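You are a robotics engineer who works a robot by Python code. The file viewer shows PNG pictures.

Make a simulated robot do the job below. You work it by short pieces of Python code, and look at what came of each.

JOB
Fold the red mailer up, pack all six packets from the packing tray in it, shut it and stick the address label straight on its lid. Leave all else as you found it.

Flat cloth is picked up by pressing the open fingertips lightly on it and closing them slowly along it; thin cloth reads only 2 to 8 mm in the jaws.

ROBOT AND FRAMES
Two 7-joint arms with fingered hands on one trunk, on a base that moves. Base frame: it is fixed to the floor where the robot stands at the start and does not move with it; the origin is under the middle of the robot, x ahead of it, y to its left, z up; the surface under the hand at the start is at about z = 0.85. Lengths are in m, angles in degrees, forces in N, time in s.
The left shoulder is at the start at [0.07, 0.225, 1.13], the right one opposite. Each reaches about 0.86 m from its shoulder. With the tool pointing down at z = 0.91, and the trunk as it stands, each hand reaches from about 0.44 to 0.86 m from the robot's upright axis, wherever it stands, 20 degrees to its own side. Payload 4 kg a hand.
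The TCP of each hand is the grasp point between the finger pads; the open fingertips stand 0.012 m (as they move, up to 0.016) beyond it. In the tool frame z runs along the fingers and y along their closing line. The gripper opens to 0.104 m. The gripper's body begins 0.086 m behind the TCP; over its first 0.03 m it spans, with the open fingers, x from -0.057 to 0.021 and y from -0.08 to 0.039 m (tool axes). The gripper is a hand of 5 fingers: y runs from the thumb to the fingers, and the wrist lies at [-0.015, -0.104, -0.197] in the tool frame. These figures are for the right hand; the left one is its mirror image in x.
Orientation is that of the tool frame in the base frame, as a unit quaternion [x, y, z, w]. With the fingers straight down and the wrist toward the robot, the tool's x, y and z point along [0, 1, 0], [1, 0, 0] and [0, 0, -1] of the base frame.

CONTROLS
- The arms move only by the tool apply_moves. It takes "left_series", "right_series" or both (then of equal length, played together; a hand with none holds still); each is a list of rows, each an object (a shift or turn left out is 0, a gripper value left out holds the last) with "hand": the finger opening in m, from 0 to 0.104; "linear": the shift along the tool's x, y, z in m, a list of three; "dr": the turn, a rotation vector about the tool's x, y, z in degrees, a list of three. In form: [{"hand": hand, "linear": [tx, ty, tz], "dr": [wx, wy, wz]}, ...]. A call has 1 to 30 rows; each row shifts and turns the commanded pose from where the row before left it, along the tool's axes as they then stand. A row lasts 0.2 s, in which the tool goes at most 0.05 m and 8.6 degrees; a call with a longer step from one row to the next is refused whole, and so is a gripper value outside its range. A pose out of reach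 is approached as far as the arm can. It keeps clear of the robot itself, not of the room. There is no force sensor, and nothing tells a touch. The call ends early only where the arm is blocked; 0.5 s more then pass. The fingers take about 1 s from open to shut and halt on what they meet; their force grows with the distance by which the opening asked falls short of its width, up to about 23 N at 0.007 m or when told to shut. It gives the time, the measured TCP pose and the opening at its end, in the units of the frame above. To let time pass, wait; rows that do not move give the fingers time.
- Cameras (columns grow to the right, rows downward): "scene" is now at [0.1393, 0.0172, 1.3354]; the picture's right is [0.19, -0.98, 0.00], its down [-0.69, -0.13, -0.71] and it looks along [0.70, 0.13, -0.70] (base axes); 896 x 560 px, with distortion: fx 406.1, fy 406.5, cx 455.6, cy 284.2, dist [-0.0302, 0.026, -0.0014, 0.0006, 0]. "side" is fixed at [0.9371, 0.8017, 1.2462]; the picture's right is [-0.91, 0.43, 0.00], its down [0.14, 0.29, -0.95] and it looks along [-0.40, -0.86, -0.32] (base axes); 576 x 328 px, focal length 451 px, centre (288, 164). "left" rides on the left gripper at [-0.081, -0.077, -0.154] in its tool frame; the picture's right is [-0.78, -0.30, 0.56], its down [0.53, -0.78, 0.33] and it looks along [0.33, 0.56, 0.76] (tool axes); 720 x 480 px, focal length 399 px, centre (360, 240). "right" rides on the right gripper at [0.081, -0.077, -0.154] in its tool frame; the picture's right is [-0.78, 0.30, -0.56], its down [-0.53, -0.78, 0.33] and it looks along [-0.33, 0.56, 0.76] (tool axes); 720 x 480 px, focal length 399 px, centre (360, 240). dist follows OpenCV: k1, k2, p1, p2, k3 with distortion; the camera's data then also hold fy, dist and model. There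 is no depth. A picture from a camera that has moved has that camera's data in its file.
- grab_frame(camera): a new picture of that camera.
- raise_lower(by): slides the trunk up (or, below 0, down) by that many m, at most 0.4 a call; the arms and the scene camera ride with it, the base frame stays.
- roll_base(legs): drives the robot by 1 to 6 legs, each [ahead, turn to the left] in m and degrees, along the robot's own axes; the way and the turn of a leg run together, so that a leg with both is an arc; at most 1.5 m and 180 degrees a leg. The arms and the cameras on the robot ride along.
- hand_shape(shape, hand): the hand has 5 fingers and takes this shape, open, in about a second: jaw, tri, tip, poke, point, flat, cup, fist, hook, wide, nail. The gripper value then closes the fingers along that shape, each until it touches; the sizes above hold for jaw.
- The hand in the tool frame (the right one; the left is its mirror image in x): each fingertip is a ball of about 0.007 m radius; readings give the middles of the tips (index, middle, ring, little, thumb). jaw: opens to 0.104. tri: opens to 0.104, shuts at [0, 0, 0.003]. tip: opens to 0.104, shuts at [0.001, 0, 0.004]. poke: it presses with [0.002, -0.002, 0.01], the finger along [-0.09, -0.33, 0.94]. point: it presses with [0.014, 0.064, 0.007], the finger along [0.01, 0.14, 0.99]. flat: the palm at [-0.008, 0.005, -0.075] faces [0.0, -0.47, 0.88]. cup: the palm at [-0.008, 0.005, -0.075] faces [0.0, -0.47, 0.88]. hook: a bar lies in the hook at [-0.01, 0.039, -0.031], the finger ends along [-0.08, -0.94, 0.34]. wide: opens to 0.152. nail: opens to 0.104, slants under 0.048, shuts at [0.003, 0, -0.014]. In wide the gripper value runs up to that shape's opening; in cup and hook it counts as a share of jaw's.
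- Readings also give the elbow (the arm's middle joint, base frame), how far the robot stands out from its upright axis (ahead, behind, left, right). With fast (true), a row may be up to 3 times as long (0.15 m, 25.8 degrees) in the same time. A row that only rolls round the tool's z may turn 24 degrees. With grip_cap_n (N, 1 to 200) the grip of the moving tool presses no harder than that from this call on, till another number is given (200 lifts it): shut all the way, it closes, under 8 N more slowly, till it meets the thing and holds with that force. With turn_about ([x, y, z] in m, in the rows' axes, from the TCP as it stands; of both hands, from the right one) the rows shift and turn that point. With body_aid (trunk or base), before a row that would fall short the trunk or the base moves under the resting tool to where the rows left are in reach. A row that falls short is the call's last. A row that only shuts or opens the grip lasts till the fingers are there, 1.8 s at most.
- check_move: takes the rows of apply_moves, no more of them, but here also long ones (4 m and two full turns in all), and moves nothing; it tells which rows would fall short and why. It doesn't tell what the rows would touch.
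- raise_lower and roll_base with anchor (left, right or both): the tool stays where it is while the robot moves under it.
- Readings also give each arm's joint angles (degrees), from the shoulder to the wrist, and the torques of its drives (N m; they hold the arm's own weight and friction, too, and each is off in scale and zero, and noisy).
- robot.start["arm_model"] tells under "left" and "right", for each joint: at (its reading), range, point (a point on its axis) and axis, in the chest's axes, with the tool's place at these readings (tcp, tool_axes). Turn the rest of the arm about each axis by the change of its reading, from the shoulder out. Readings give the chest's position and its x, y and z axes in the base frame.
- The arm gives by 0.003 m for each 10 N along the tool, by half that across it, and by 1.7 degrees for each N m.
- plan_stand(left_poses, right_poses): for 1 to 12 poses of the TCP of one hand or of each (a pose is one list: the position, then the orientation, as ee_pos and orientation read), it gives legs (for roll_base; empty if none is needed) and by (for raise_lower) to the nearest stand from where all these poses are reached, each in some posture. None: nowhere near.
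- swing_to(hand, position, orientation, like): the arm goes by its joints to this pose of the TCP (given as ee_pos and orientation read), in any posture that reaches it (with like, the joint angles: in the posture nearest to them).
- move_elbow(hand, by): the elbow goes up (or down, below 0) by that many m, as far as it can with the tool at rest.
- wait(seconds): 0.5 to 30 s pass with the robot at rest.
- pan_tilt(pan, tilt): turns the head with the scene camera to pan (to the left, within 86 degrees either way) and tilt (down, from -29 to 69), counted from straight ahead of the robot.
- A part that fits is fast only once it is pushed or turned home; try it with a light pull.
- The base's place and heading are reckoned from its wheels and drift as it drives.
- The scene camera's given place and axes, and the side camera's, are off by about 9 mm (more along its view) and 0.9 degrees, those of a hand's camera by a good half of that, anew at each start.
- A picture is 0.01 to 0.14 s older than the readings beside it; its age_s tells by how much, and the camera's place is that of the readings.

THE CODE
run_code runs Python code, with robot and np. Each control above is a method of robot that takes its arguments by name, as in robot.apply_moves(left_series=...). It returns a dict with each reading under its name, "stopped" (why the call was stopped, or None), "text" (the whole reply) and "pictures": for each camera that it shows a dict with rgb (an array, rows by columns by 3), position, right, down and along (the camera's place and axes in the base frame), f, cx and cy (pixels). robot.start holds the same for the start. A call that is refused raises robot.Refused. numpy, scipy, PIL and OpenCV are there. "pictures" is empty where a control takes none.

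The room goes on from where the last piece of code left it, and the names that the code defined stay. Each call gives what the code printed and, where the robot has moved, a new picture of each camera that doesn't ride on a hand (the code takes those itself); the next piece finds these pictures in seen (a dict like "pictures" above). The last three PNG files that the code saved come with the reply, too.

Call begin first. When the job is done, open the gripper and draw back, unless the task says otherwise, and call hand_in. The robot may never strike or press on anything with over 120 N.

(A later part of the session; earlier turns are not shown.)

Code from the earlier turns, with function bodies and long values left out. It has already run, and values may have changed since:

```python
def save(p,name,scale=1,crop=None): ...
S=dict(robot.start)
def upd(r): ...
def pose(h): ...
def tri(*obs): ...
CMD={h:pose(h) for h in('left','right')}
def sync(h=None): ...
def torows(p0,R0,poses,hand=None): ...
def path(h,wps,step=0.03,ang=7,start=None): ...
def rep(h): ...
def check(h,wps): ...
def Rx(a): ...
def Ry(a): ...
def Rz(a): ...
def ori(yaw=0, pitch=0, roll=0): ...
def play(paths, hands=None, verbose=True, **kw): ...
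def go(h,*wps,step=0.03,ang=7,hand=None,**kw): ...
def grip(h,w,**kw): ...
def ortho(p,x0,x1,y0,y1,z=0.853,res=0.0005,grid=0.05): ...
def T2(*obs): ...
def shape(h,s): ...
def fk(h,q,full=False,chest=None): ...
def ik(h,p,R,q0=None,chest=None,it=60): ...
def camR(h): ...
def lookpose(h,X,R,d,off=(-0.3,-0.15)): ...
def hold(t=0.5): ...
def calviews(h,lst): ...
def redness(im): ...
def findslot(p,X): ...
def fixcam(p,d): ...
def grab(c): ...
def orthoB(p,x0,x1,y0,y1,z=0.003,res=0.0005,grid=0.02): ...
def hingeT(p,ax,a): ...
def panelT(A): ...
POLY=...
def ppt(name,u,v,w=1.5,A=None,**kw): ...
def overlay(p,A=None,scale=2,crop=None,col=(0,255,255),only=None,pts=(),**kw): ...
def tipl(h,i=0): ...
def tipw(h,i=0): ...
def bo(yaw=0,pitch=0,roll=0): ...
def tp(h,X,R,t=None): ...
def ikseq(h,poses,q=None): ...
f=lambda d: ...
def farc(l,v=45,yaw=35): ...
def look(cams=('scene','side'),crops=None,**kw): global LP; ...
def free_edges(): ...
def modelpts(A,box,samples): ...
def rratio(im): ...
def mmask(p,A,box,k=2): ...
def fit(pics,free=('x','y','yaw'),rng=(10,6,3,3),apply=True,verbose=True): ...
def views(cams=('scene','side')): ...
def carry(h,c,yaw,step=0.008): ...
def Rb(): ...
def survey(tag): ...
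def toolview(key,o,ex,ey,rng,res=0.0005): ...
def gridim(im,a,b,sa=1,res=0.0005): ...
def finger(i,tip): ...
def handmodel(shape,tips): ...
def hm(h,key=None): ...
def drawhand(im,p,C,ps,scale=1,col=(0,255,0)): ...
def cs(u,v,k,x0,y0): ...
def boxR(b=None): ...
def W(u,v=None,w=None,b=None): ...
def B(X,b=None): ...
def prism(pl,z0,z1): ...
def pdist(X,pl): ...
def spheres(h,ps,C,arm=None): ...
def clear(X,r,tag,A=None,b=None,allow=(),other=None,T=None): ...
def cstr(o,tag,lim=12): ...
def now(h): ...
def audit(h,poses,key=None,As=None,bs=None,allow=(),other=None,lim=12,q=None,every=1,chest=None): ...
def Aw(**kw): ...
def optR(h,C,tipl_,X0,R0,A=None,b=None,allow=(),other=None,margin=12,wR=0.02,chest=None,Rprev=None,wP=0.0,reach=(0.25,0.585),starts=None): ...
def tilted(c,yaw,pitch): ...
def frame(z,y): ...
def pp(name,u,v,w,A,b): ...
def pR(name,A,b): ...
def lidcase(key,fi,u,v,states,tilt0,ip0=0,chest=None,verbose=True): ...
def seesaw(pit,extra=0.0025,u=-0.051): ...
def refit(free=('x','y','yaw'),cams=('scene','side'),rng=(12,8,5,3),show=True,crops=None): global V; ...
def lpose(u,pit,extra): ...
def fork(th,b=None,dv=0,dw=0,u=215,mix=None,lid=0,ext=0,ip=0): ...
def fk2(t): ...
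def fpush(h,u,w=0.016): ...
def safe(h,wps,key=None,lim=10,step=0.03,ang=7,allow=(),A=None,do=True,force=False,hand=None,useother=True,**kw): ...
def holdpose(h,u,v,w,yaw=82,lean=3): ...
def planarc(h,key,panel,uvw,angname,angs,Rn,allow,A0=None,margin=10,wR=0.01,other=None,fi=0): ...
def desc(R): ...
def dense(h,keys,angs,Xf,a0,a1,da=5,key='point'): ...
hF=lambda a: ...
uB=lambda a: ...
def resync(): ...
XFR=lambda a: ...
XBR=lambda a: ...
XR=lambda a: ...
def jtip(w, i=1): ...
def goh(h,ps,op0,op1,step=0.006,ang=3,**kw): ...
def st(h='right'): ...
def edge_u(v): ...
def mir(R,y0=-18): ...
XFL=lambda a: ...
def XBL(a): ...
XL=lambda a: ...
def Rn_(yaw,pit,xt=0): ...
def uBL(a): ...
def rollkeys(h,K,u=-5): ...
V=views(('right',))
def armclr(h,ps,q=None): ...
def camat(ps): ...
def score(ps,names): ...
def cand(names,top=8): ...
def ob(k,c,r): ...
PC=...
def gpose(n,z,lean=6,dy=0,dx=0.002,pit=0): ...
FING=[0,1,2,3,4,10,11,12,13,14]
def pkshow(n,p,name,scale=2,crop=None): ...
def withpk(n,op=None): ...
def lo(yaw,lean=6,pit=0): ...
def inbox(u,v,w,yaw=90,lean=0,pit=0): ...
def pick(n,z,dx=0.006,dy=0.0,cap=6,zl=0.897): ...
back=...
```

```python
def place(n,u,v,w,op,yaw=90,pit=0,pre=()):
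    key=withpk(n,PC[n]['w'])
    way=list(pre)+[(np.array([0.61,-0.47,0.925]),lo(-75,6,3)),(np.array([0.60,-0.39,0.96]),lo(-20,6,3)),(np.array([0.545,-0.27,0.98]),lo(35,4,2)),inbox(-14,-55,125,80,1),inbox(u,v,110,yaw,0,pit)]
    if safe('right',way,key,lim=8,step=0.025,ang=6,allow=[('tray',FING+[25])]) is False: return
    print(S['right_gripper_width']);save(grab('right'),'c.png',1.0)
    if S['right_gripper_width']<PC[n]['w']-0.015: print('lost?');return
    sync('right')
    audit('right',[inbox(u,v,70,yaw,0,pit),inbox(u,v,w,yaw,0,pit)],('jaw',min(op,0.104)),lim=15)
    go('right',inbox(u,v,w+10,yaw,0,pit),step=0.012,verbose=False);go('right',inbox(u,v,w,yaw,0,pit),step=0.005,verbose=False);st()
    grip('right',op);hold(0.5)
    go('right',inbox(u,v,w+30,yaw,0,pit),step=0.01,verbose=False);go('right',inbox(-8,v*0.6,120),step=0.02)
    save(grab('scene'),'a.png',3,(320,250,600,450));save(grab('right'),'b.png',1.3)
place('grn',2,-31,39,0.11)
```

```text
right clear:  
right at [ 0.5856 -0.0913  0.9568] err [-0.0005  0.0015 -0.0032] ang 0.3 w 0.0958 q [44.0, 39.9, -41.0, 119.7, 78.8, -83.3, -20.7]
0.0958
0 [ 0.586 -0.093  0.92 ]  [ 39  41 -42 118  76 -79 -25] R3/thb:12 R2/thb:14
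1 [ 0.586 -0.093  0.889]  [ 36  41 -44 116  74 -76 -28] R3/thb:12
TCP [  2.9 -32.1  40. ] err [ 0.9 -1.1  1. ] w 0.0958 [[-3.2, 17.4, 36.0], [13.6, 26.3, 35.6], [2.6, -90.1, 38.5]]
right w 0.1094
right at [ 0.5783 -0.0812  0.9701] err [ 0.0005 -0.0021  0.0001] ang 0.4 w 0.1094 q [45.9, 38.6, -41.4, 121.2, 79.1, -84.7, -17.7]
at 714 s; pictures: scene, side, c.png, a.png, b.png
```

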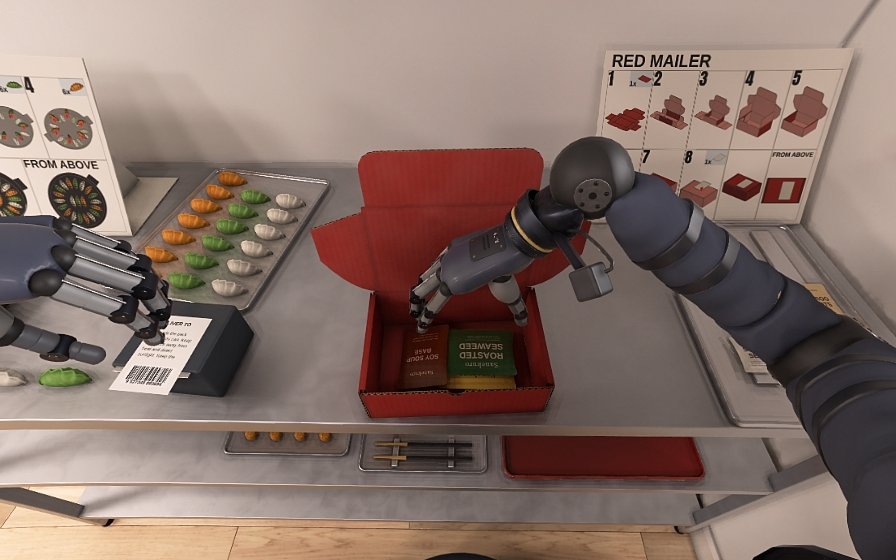

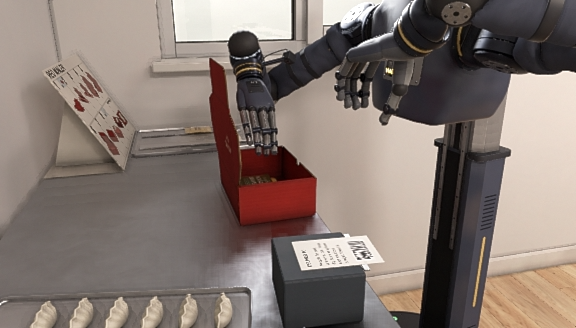

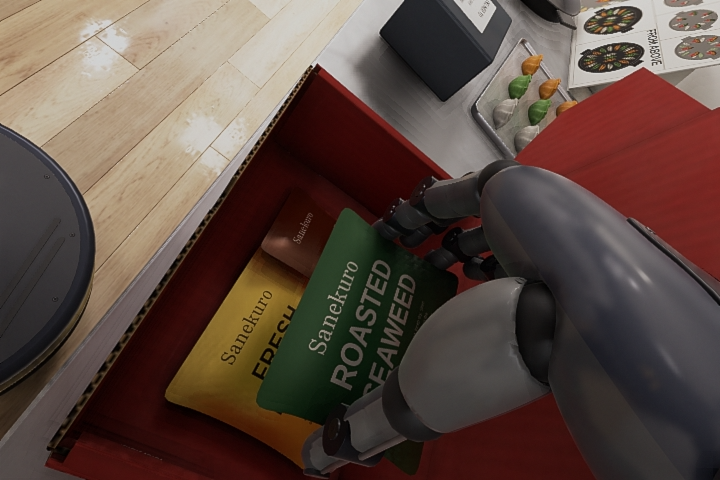

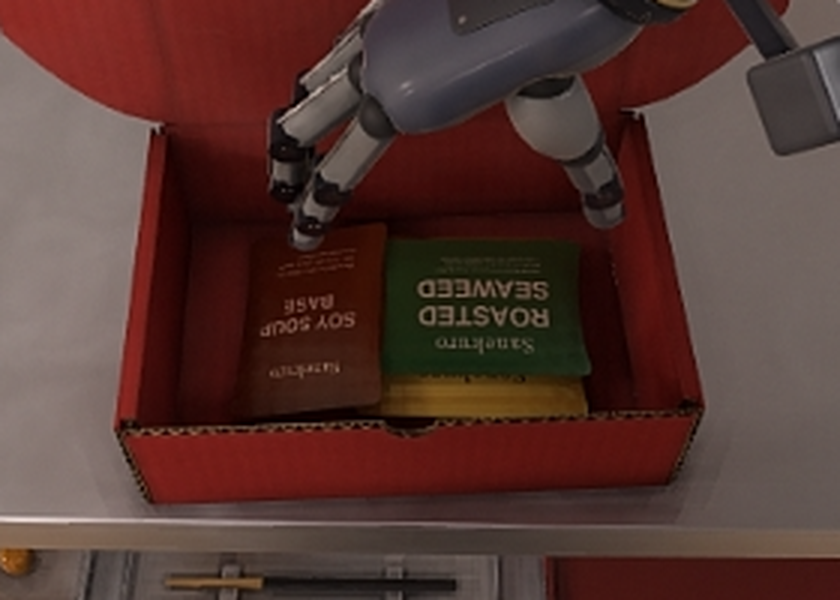

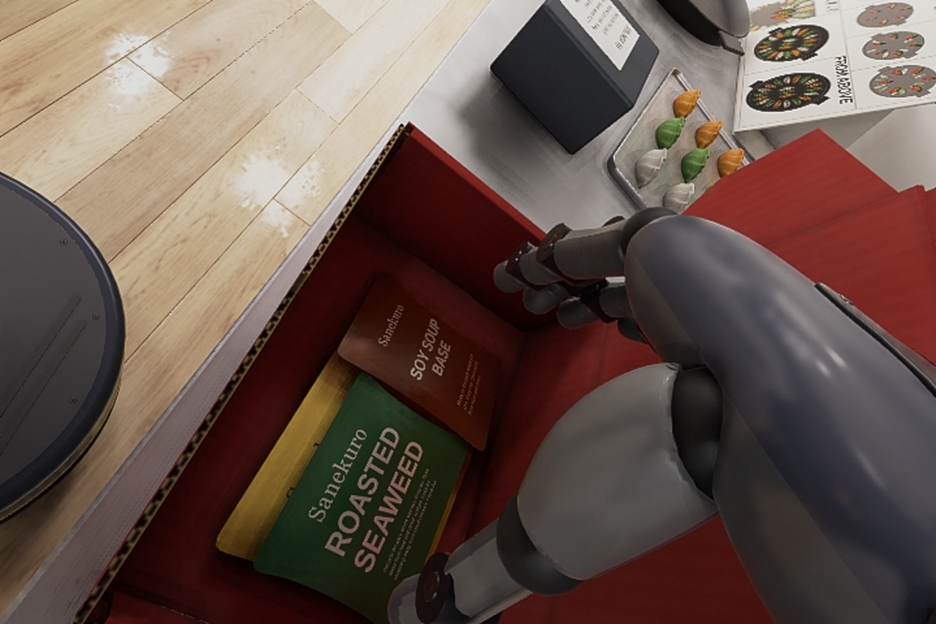

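```python
shape('right','jaw');grip('right',0.08);sync('right')
back=[inbox(-14,-55,130,80,1),(np.array([0.545,-0.27,0.985]),lo(35,4,2)),(np.array([0.60,-0.40,0.96]),lo(-20,6,3)),(np.array([0.61,-0.51,0.92]),lo(-75,6,3))]
safe('right',back+[gpose('tan',0.903,dy=0.04,dx=0.006),gpose('tan',0.895,dx=0.008)],('jaw',0.08),lim=10,step=0.035,ang=8,allow=[('tray',FING)])
print(S['right_elbow'])
pkshow('tan',grab('right'),'a.png',1.6)
```

```text
right w 0.0782
right clear:  
right at [ 0.5878 -0.653   0.8954] err [-0.0033 -0.0003  0.0004] ang 0.4 w 0.0787 q [19.9, 82.4, -31.0, 90.3, 45.8, -85.5, 111.5]
[0.2655, -0.55, 1.1501]
at 722 s; pictures: scene, side, a.png
```

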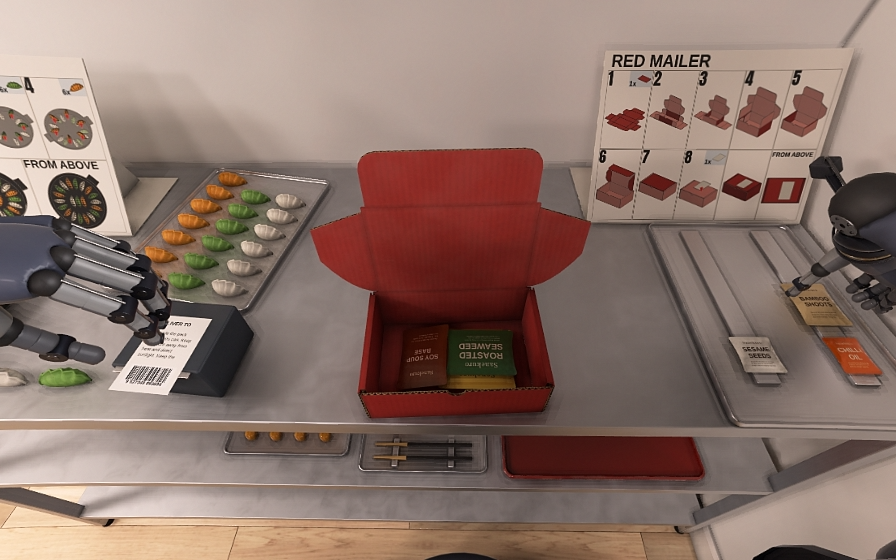

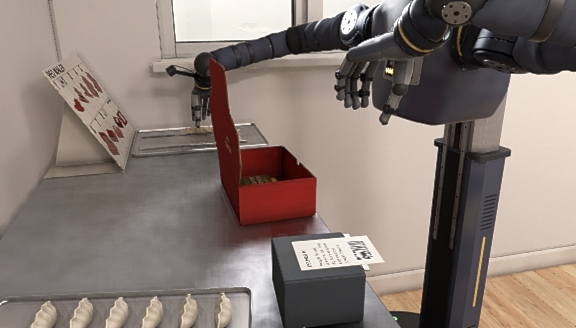

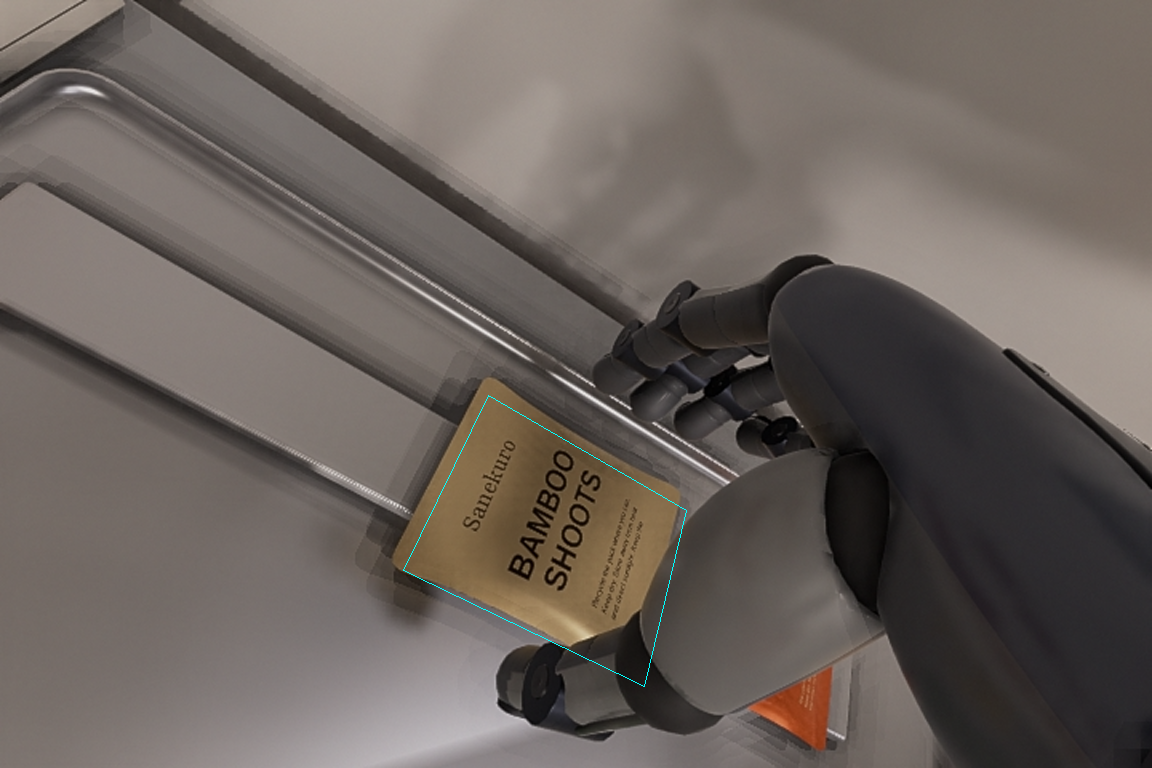

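```python
PC['tan']['c']=(PC['tan']['c'][0]+0.003,PC['tan']['c'][1]-0.003)
pick('tan',0.8655,dx=0.006,dy=0.001)
```

```text
right at [ 0.5947 -0.6535  0.8659] err [0.0024 0.0009 0.0004] ang 0.7 w 0.0785 q [19.3, 78.7, -32.1, 88.0, 41.5, -83.8, 112.7]
[array([ 0.5931, -0.7008,  0.8631]), array([ 0.5774, -0.6984,  0.8622]), array([ 0.5602, -0.6967,  0.8631]), array([ 0.603 , -0.6061,  0.862 ])]
right w 0.0633
right at [ 0.5925 -0.6545  0.8665] err [ 0.0002 -0.0001  0.001 ] ang 0.9 w 0.0614 q [19.4, 78.7, -32.2, 87.9, 41.3, -83.9, 112.7]
[array([ 0.5927, -0.6929,  0.8638]), array([ 0.5762, -0.6905,  0.8621]), array([ 0.56  , -0.6877,  0.8636]), array([ 0.5993, -0.6166,  0.8633])]
right at [ 0.594  -0.6526  0.8959] err [ 0.0017  0.0018 -0.0011] ang 0.4 w 0.0615 q [20.4, 81.2, -30.5, 90.0, 44.1, -86.3, 111.4]
at 728 s; pictures: scene, side, a.png, b.png, c.png
```

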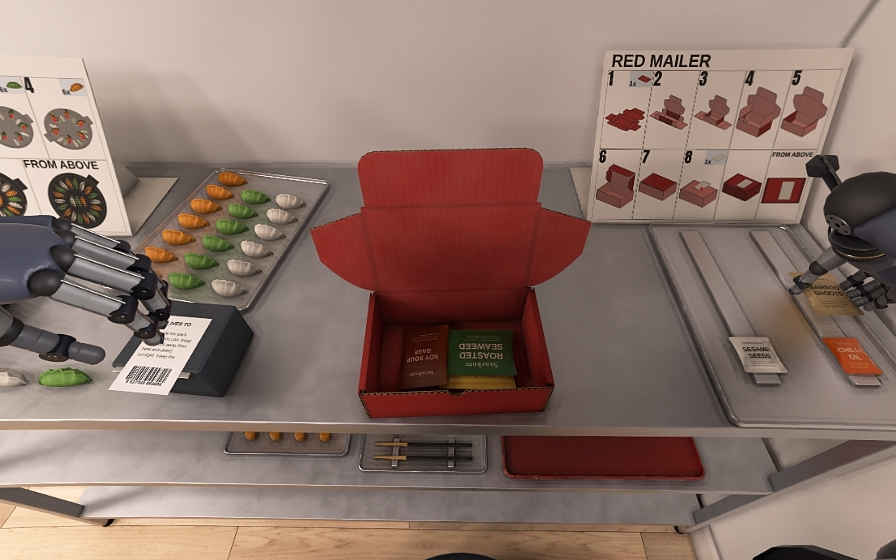

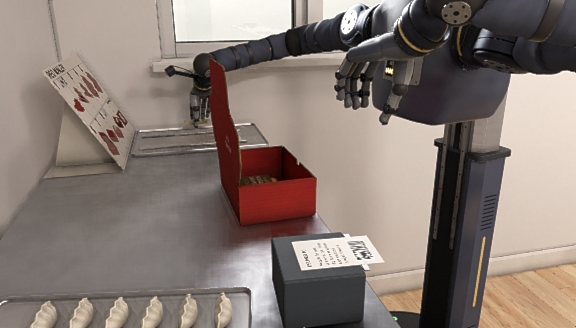

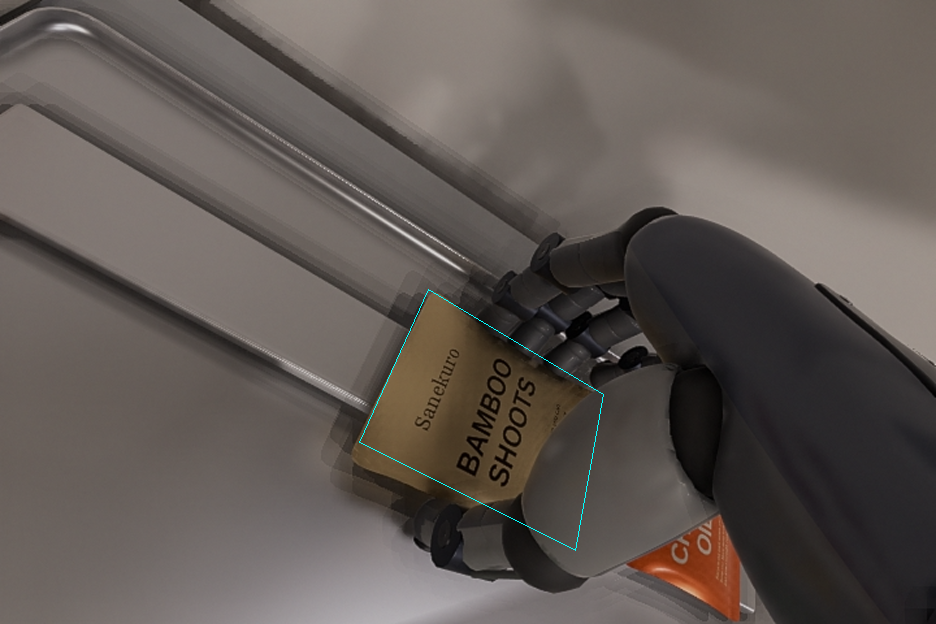

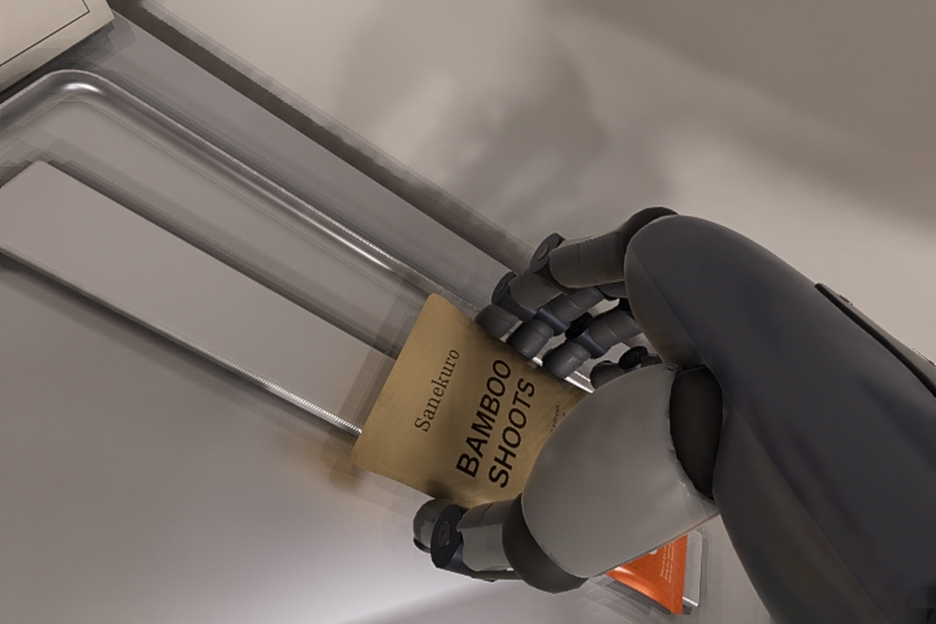

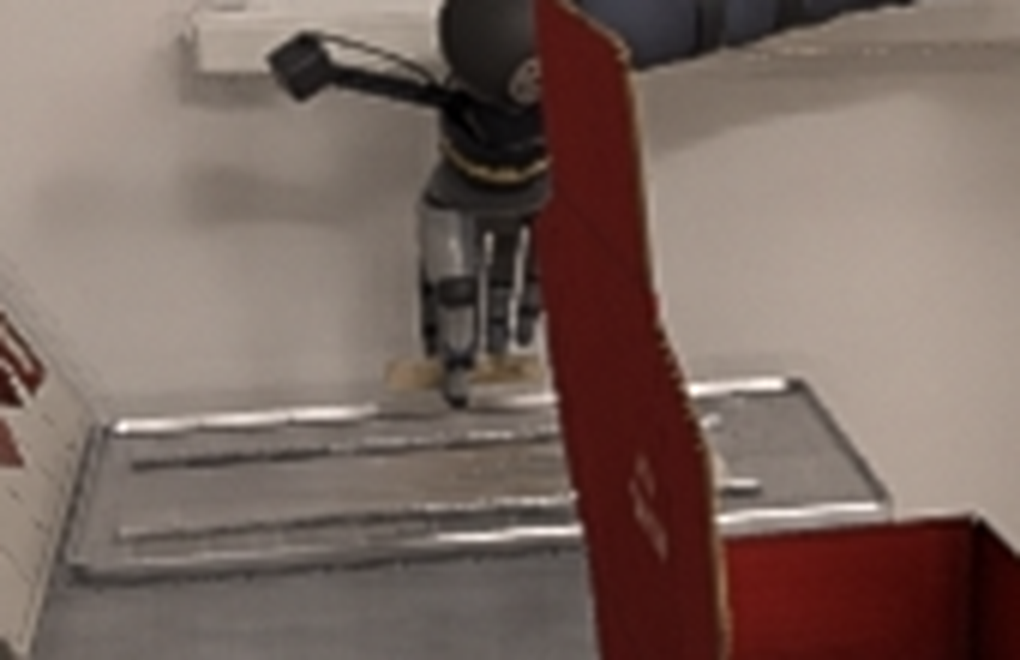

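```python
place('tan',0,28,43,0.076,pre=[gpose('tan',0.905,dy=0.08,dx=0.02)])
```

```text
right clear:  
right at [ 0.5959 -0.032   0.9563] err [ 0.0038  0.0021 -0.0037] ang 0.8 w 0.0619 q [50.1, 31.7, -49.1, 115.7, 73.6, -81.9, -14.7]
0.0619
0 [ 0.592 -0.034  0.92 ]  [ 46  33 -50 115  71 -78 -18] 
1 [ 0.592 -0.034  0.893]  [ 43  33 -52 114  69 -75 -20] L3/midP:13 L2/midP:13
TCP [ 0.6 28.5 42.3] err [ 0.6  0.5 -0.7] w 0.0605 [[-6.2, 65.3, 38.3], [11.3, 65.4, 37.7], [0.8, -10.0, 39.6]]
right w 0.0748
right at [ 0.582  -0.0446  0.97  ] err [-0.0007 -0.0005  0.    ] ang 0.6 w 0.0748 q [50.0, 34.4, -47.0, 118.8, 77.2, -82.8, -13.9]
at 743 s; pictures: scene, side, c.png, a.png, b.png
```

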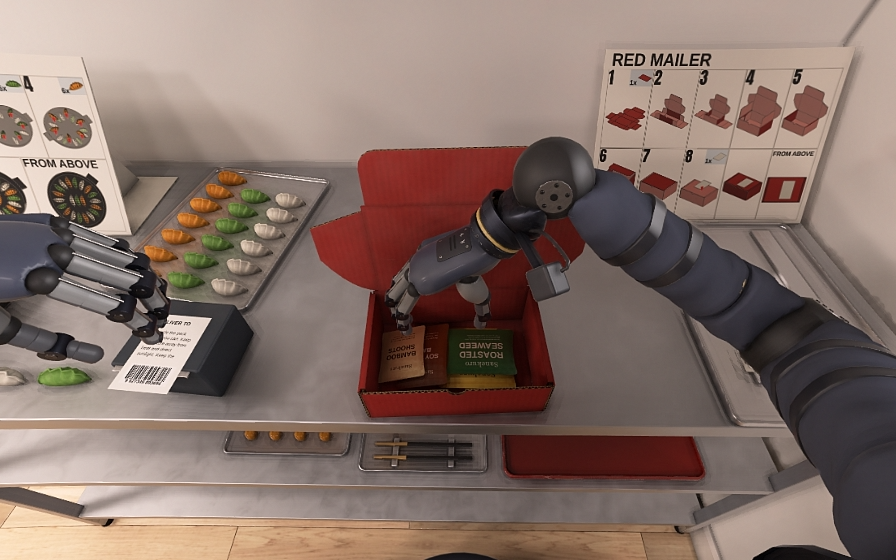

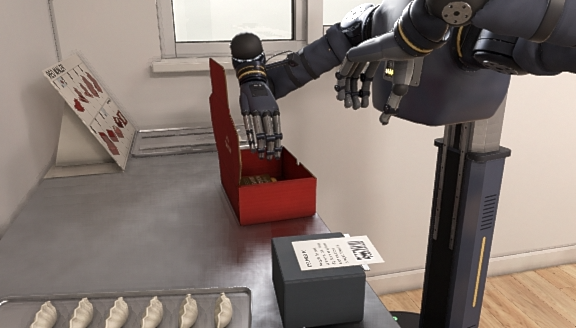

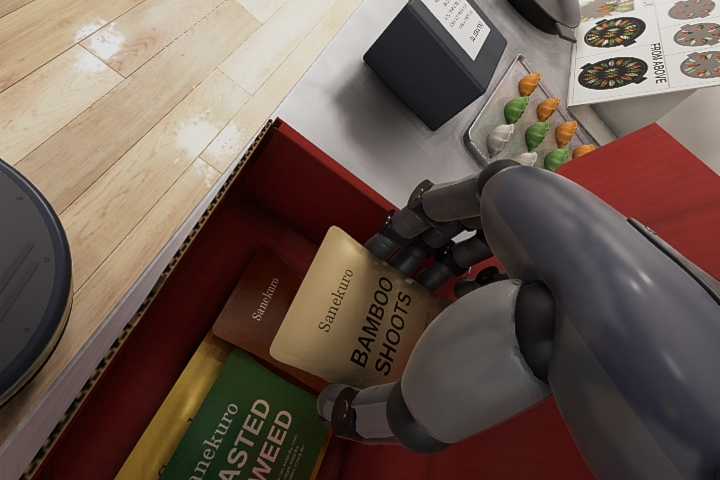

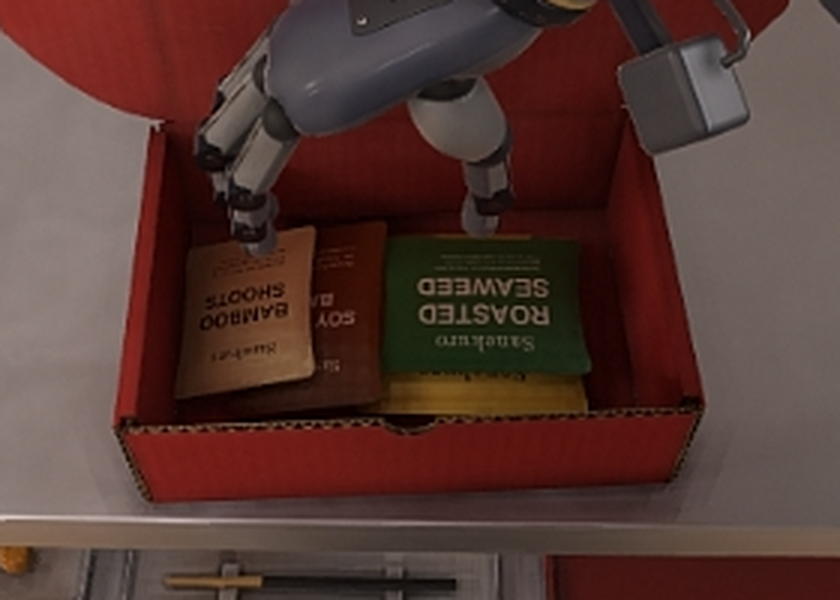

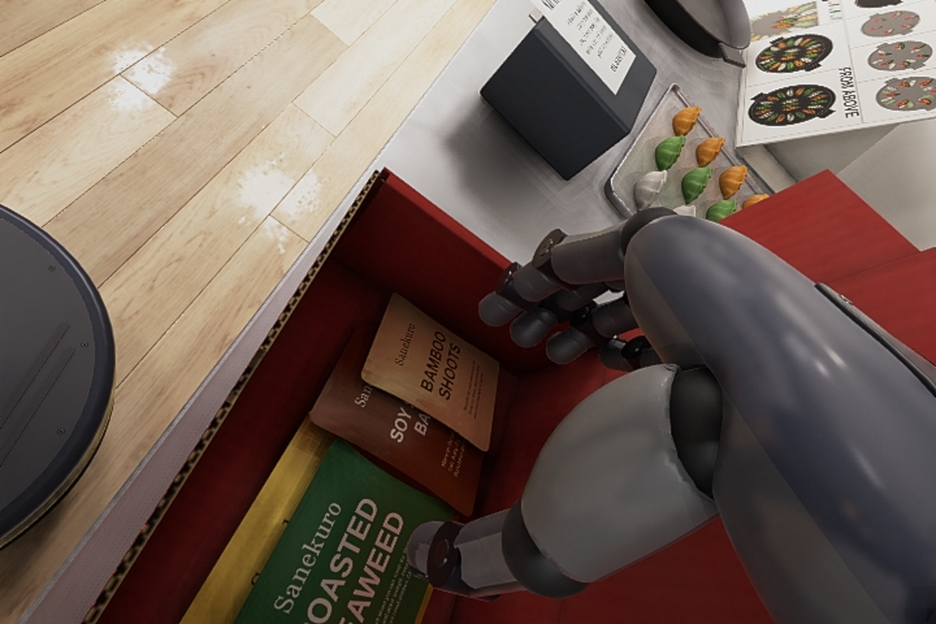

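```python
Vs=grab('scene');Vr=grab('right')
def t2(s,r): 
    X,e=tri((Vs,320+s[0]/3-0.33,250+s[1]/3-0.33),(Vr,r[0]/1.3,r[1]/1.3));return (B(X)*1000).round(1),e
print('tan NL',t2((175,399),(394,293)));print('tan FL',t2((190,246),(499,362)));print('tan FR',t2((315,227),(489,450)));print('tan NR',t2((314,376),(359,381)))
print('brn NR',t2((381,402),(308,417)));print('brn FR',t2((387,221),(472,516)));print('grn NL',t2((386,372),(333,438)))
print(POLY['WL']); print(POLY['tuck'])
```

```text
tan NL (array([-29.8, 109.2,   8. ]), [0.0005, 0.0005])
tan FL (array([ 52.5, 107.4,  12.3]), [0.0004, 0.0004])
tan FR (array([51.9, 42.8, 29.8]), [0.0014, 0.0014])
tan NR (array([-28.7,  42.6,  23.6]), [0.0002, 0.0002])
brn NR (array([-44.4,  12.3,  27.6]), [0.0009, 0.0009])
brn FR (array([53.7,  6.6, 30.1]), [0.0011, 0.0011])
grn NL (array([-29. ,   9.6,  26.6]), [0.0008, 0.0008])
[(157, 107), (160, 123), (171, 140), (192, 158), (220, 175.5), (273, 175.5), (295, 107)]
[(303, -102), (303, 102), (356, 102), (369, 96), (374, 84), (374, -84), (369, -96), (356, -102)]
at 743 s; pictures: none, as the robot has not moved
```

```python
grip('right',0.0,grip_cap_n=200);sync('right')
print(S['right_fingertips'])
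def tipat(u,v,w,yaw=90,pit=22,lean=0):
    R=inbox(0,0,0,yaw,lean,pit)[1];T=np.array(S['right_fingertips']);t=(T[0]+T[1])/2
    return (W(u/1000,v/1000,w/1000)-R@t,R)
ps=tipat(10,72,33)
audit('right',[tipat(10,72,80),ps],('jaw',0.0),lim=20)
print([(B(ps[0]+ps[1]@np.array(t))*1000).round(0) for t in S['right_fingertips']])
```

```text
right w 0.0
[[0.0061, 0.0043, 0.0048], [-0.0111, 0.0029, 0.0039], [-0.0271, 0.0033, -0.0005], [-0.0423, 0.0059, -0.0121], [-0.0002, -0.0078, 0.0025]]
0 [0.605 0.004 0.933]  [ 35  33 -42 113  79 -60 -31] lid/litP:19
1 [0.605 0.004 0.886]  [ 31  32 -44 109  79 -57 -38] L3/lit:1 BL/lit:5 L/lit:8 L2/lit:9 lid/litP:17 Bk/litP:19
[array([ 1., 73., 33.]), array([19., 71., 33.]), array([35., 70., 37.]), array([50., 68., 49.]), array([ 8., 61., 30.])]
at 746 s; pictures: scene, side
```

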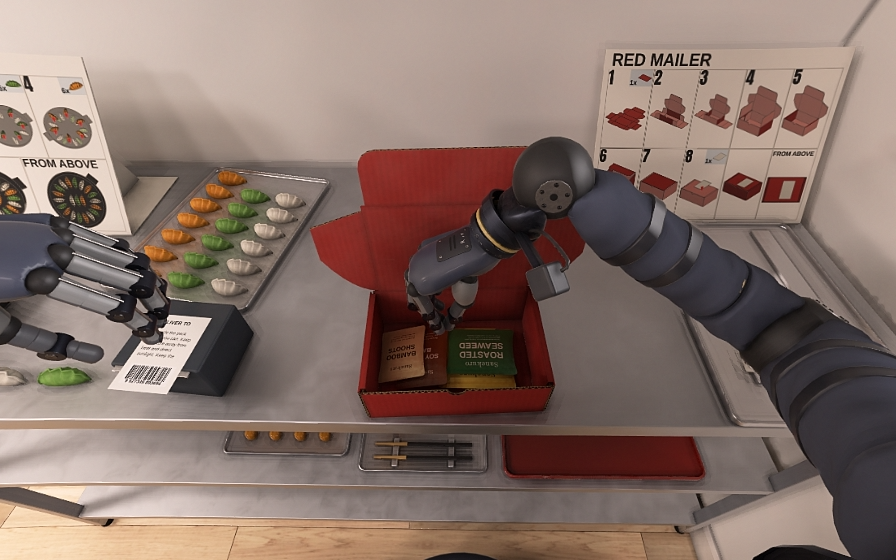

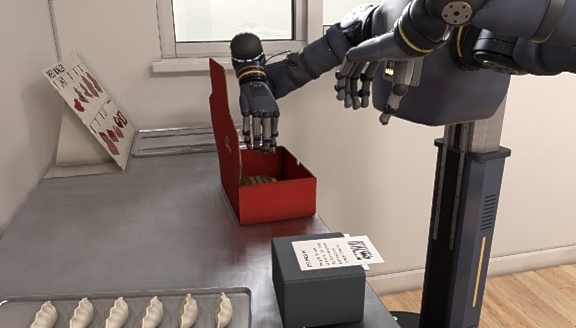

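```python
go('right',tipat(10,60,110,pit=24),tipat(10,70,60,pit=24),step=0.02)
sync('right')
for w in (46,42,39,36):
    play({'right':[tipat(10,70,w,pit=24)]*2},verbose=False);st()
Va=grab('right')
go('right',tipat(10,45,43,pit=24),step=0.004);st()
save(Va,'b.png',1.3);save(grab('right'),'c.png',1.3);save(grab('scene'),'a.png',3,(320,250,600,450))
```

```text
right at [0.6068 0.0011 0.9123] err [ 0.0022 -0.0004 -0.0002] ang 0.2 w 0.0 q [31.4, 32.8, -41.5, 111.1, 81.0, -58.0, -36.8]
TCP [ 7.4 67.2 48.4] err [-1.   0.4  0.5] w 0.0000 [[-0.3, 68.9, 46.0], [18.3, 72.0, 46.9], [8.2, 70.7, 51.5]]
TCP [ 6.6 65.5 43.2] err [-1.8 -1.2 -0.7] w 0.0000 [[-1.1, 67.2, 40.8], [17.5, 70.4, 41.7], [7.4, 69.1, 46.3]]
TCP [ 7.5 67.1 40.9] err [-0.9  0.3 -0. ] w 0.0000 [[-0.2, 68.8, 38.5], [18.4, 71.9, 39.4], [8.3, 70.6, 44.0]]
TCP [ 6.5 68.2 38.5] err [-1.9  1.5  0.6] w 0.0000 [[-1.2, 70.0, 36.1], [17.4, 73.1, 37.0], [7.3, 71.8, 41.6]]
right at [ 0.6023 -0.0209  0.8947] err [-0.      0.0007 -0.0002] ang 0.2 w 0.0 q [28.0, 35.9, -40.2, 111.1, 83.8, -56.7, -41.6]
TCP [ 8.3 42.4 44.7] err [-0.1  0.7 -0.2] w 0.0000 [[0.6, 44.2, 42.3], [19.2, 47.3, 43.2], [9.0, 46.0, 47.8]]
at 752 s; pictures: scene, side, b.png, c.png, a.png
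```

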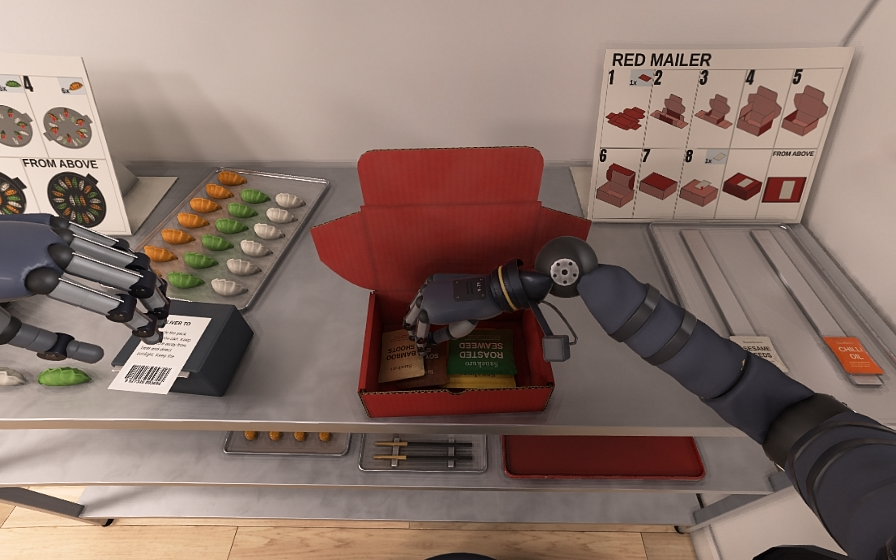

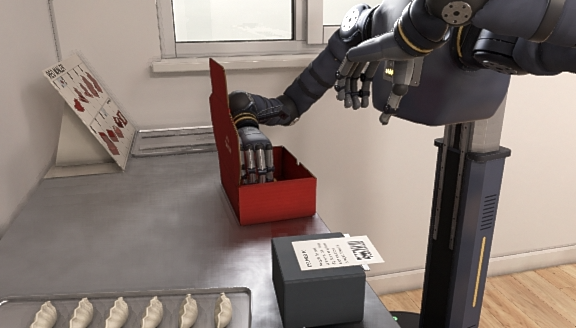

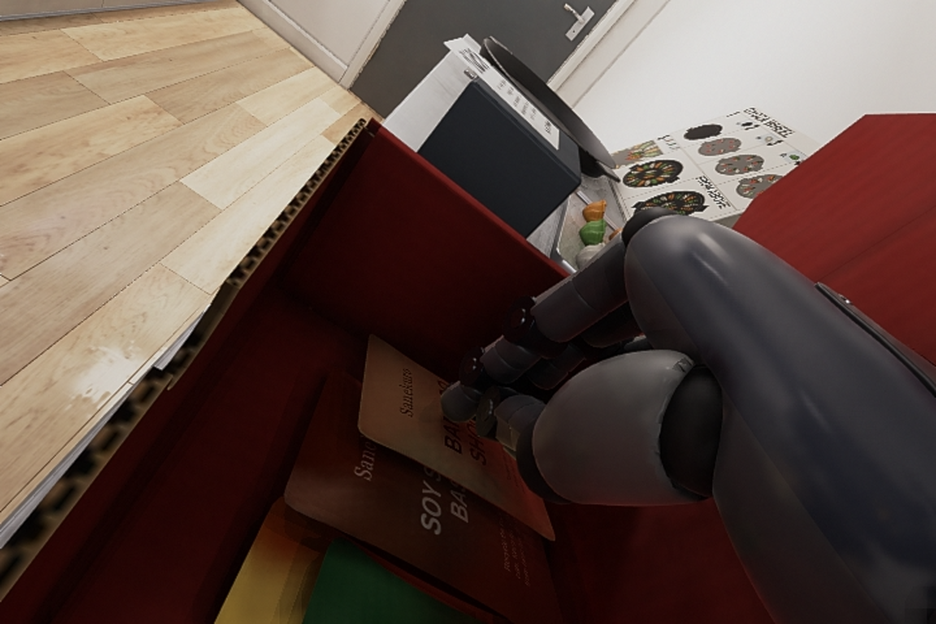

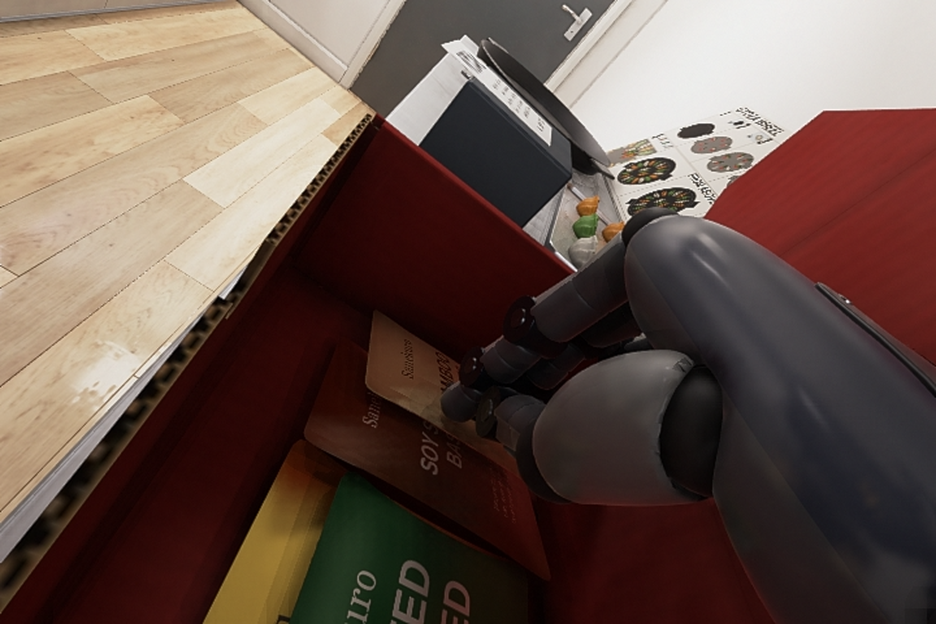

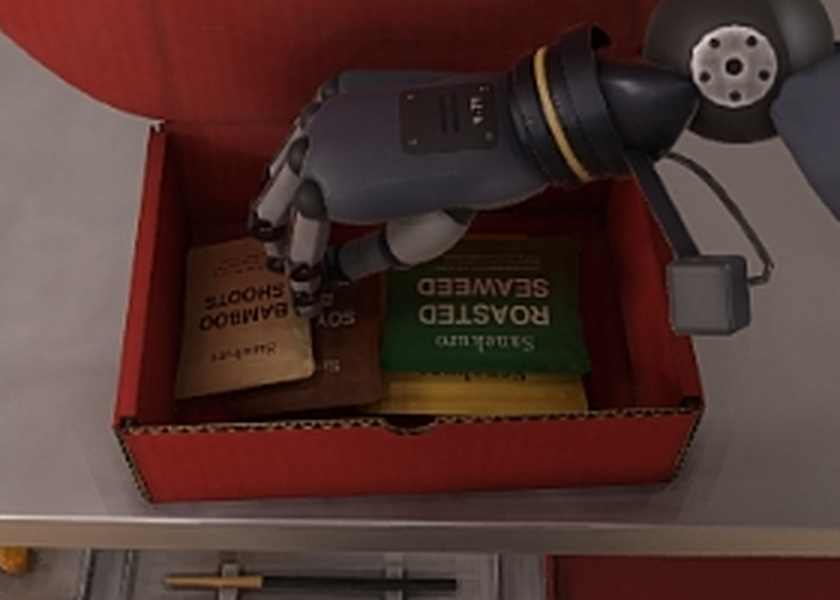

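```python
go('right',tipat(10,69,44,pit=24),step=0.01,verbose=False);sync('right')
for w in (36,34,32,30,28,26):
    play({'right':[tipat(10,69,w,pit=24)]*2},verbose=False);st()
    e=(pose('right')[0]-CMD['right'][0])[2]*1000
    if e>2.3: break
w0=w;print(w0)
go('right',tipat(10,44,w0+6.5,pit=24),step=0.004);st()
save(grab('right'),'c.png',1.3);save(grab('scene'),'a.png',3,(320,250,600,450))
```

```text
TCP [ 6.9 64.7 37.7] err [-1.5 -1.1 -0.2] w 0.0000 [[-0.8, 66.4, 35.3], [17.8, 69.5, 36.2], [7.7, 68.2, 40.8]]
TCP [ 7.3 65.  35.9] err [-1.1 -0.7 -0. ] w 0.0000 [[-0.4, 66.7, 33.5], [18.2, 69.8, 34.4], [8.1, 68.6, 39.0]]
TCP [ 8.7 65.  34.7] err [ 0.3 -0.7  0.8] w 0.0000 [[1.0, 66.7, 32.3], [19.6, 69.8, 33.2], [9.5, 68.6, 37.8]]
TCP [ 7.5 66.  34.4] err [-0.9  0.2  2.5] w 0.0000 [[0.8, 67.1, 31.2], [19.1, 68.9, 32.1], [9.3, 68.5, 36.2]]
30
right at [ 0.6011 -0.0205  0.889 ] err [-0.0004  0.0007 -0.0003] ang 0.2 w 0.0 q [27.6, 35.9, -40.3, 110.6, 83.9, -56.3, -42.5]
TCP [ 7.  42.7 39. ] err [-0.5  0.7 -0.3] w 0.0000 [[0.3, 43.8, 35.8], [18.6, 45.6, 36.7], [9.5, 44.8, 38.7]]
at 759 s; pictures: scene, side, c.png, a.png
```

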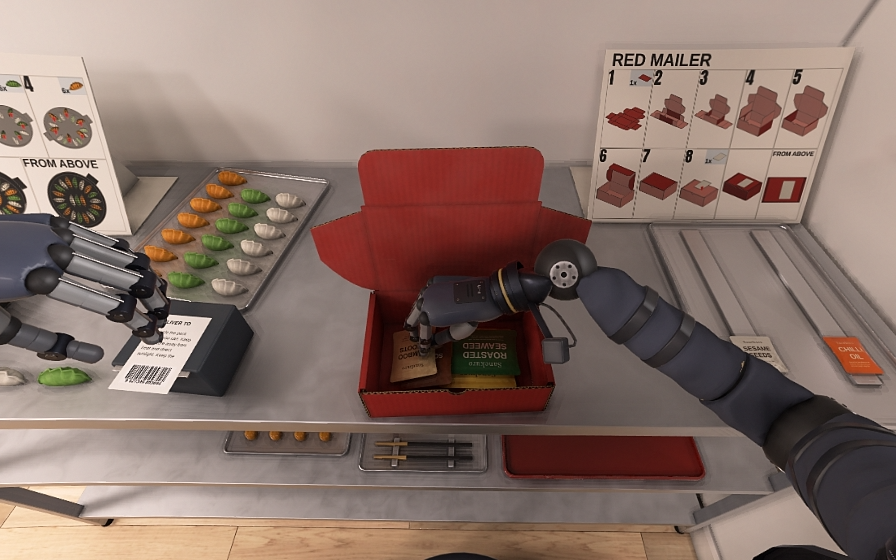

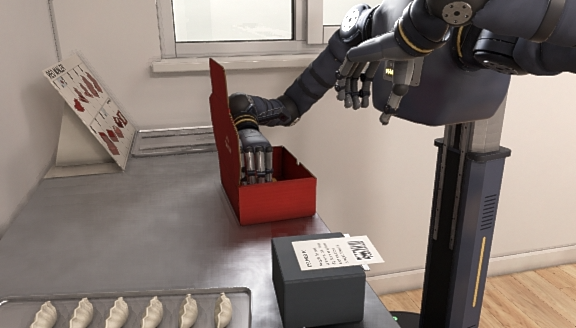

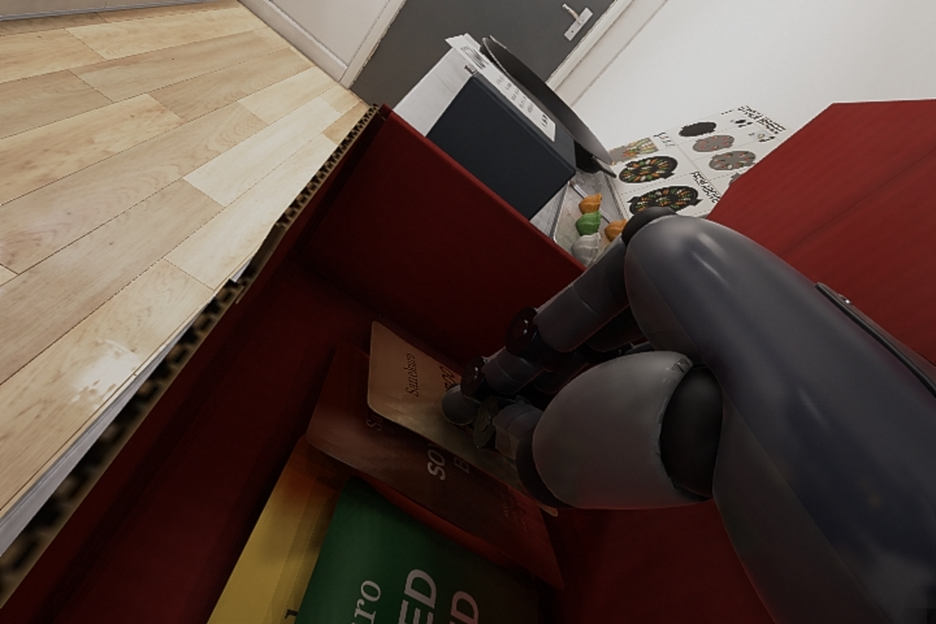

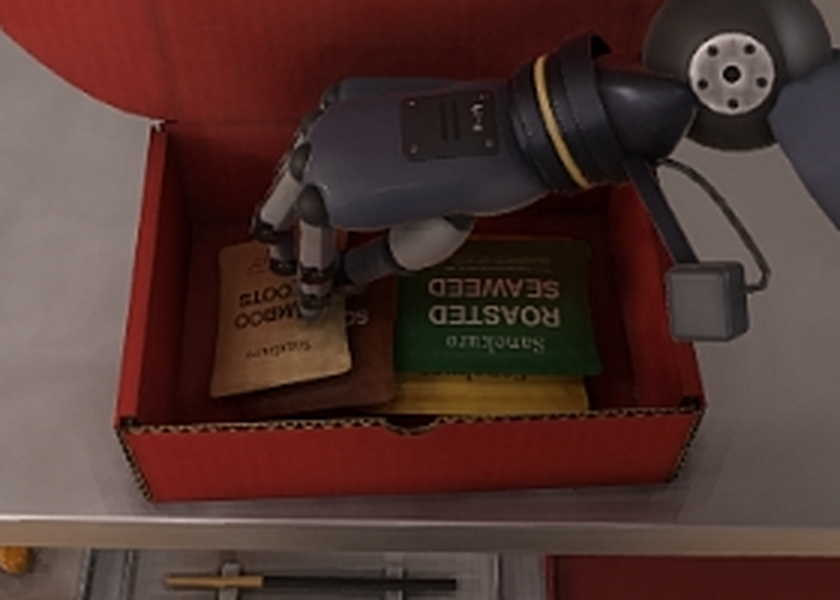

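```python
go('right',tipat(10,44,55,pit=24),step=0.005,verbose=False)
go('right',tipat(0,20,110,pit=12),inbox(-14,-40,135,80,1),step=0.025)
hold(2.0)
Vs=grab('scene');save(Vs,'a.png',3,(320,250,600,450))
r=upd(robot.roll_base(legs=[[-0.09,0]]));print(r['stopped'],S['robot x, y, heading'],S['chest position']);resync()
refit(('x','y','yaw'),cams=('scene','left'),rng=(12,8,5,3),show=False)
save(overlay(V[0],scale=2,crop=(250,100,650,450)),'b.png')
```

```text
right at [ 0.5694 -0.1     0.9845] err [ 0.0004 -0.0005 -0.0005] ang 0.3 w 0.0 q [46.5, 44.9, -40.8, 126.9, 78.3, -81.7, -5.7]
None [0.073, -0.0003, 0.3] [0.0725, 0.0006, 1.1948]
fit n [177, 157] med 0.44 c [ 0.5878 -0.0612  0.85  ] yaw -7.75 {}
at 768 s; pictures: scene, side, a.png, b.png
```

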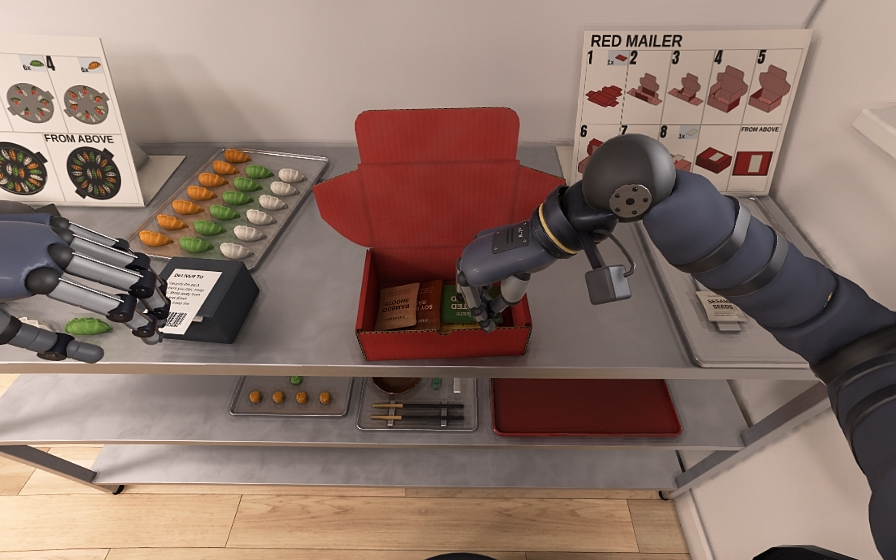

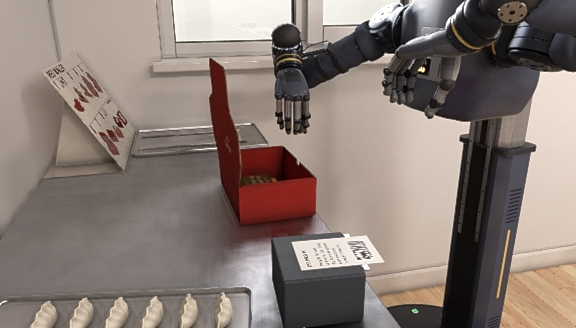

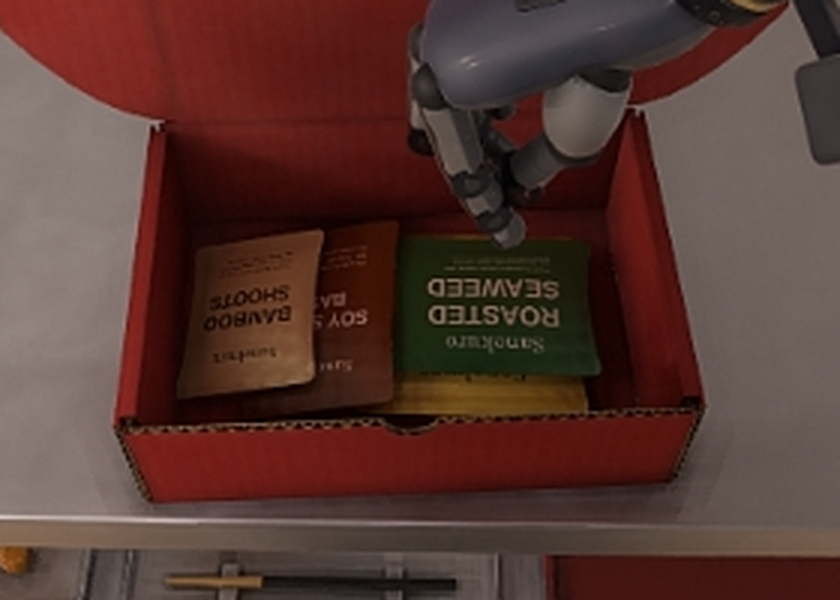

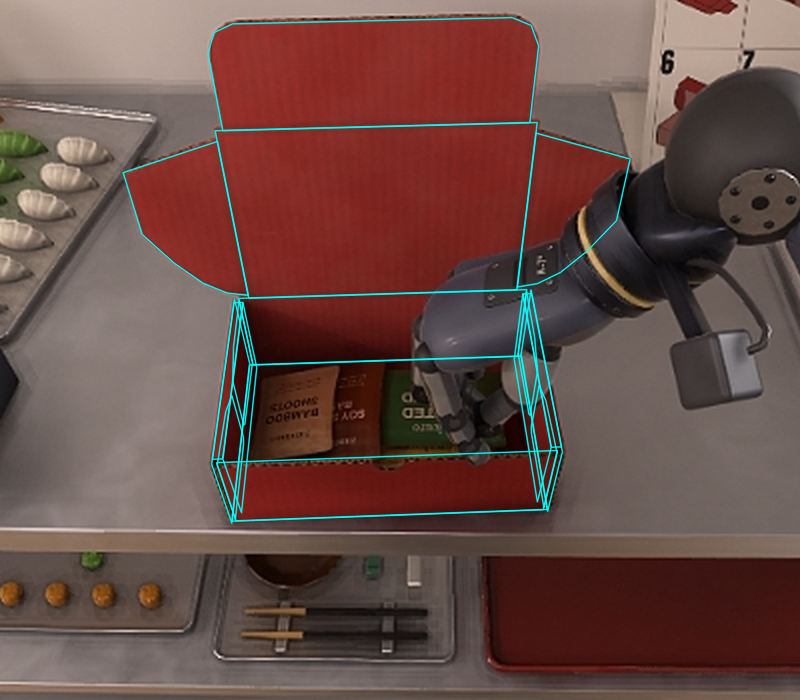

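```python
grip('right',0.06)
go('right',inbox(-8,-5,120),step=0.03)
Vr=grab('right');Vs2=grab('scene')
save(Vr,'b.png',3,(200,160,460,480));save(Vs2,'a.png',6,(360,260,540,350))
```

```text
right w 0.0583
right at [ 0.5784 -0.0648  0.9683] err [-0.0008  0.0003 -0.0017] ang 0.2 w 0.0588 q [55.3, 31.0, -46.5, 100.3, 80.4, -83.2, -27.7]
at 771 s; pictures: scene, side, b.png, a.png
```

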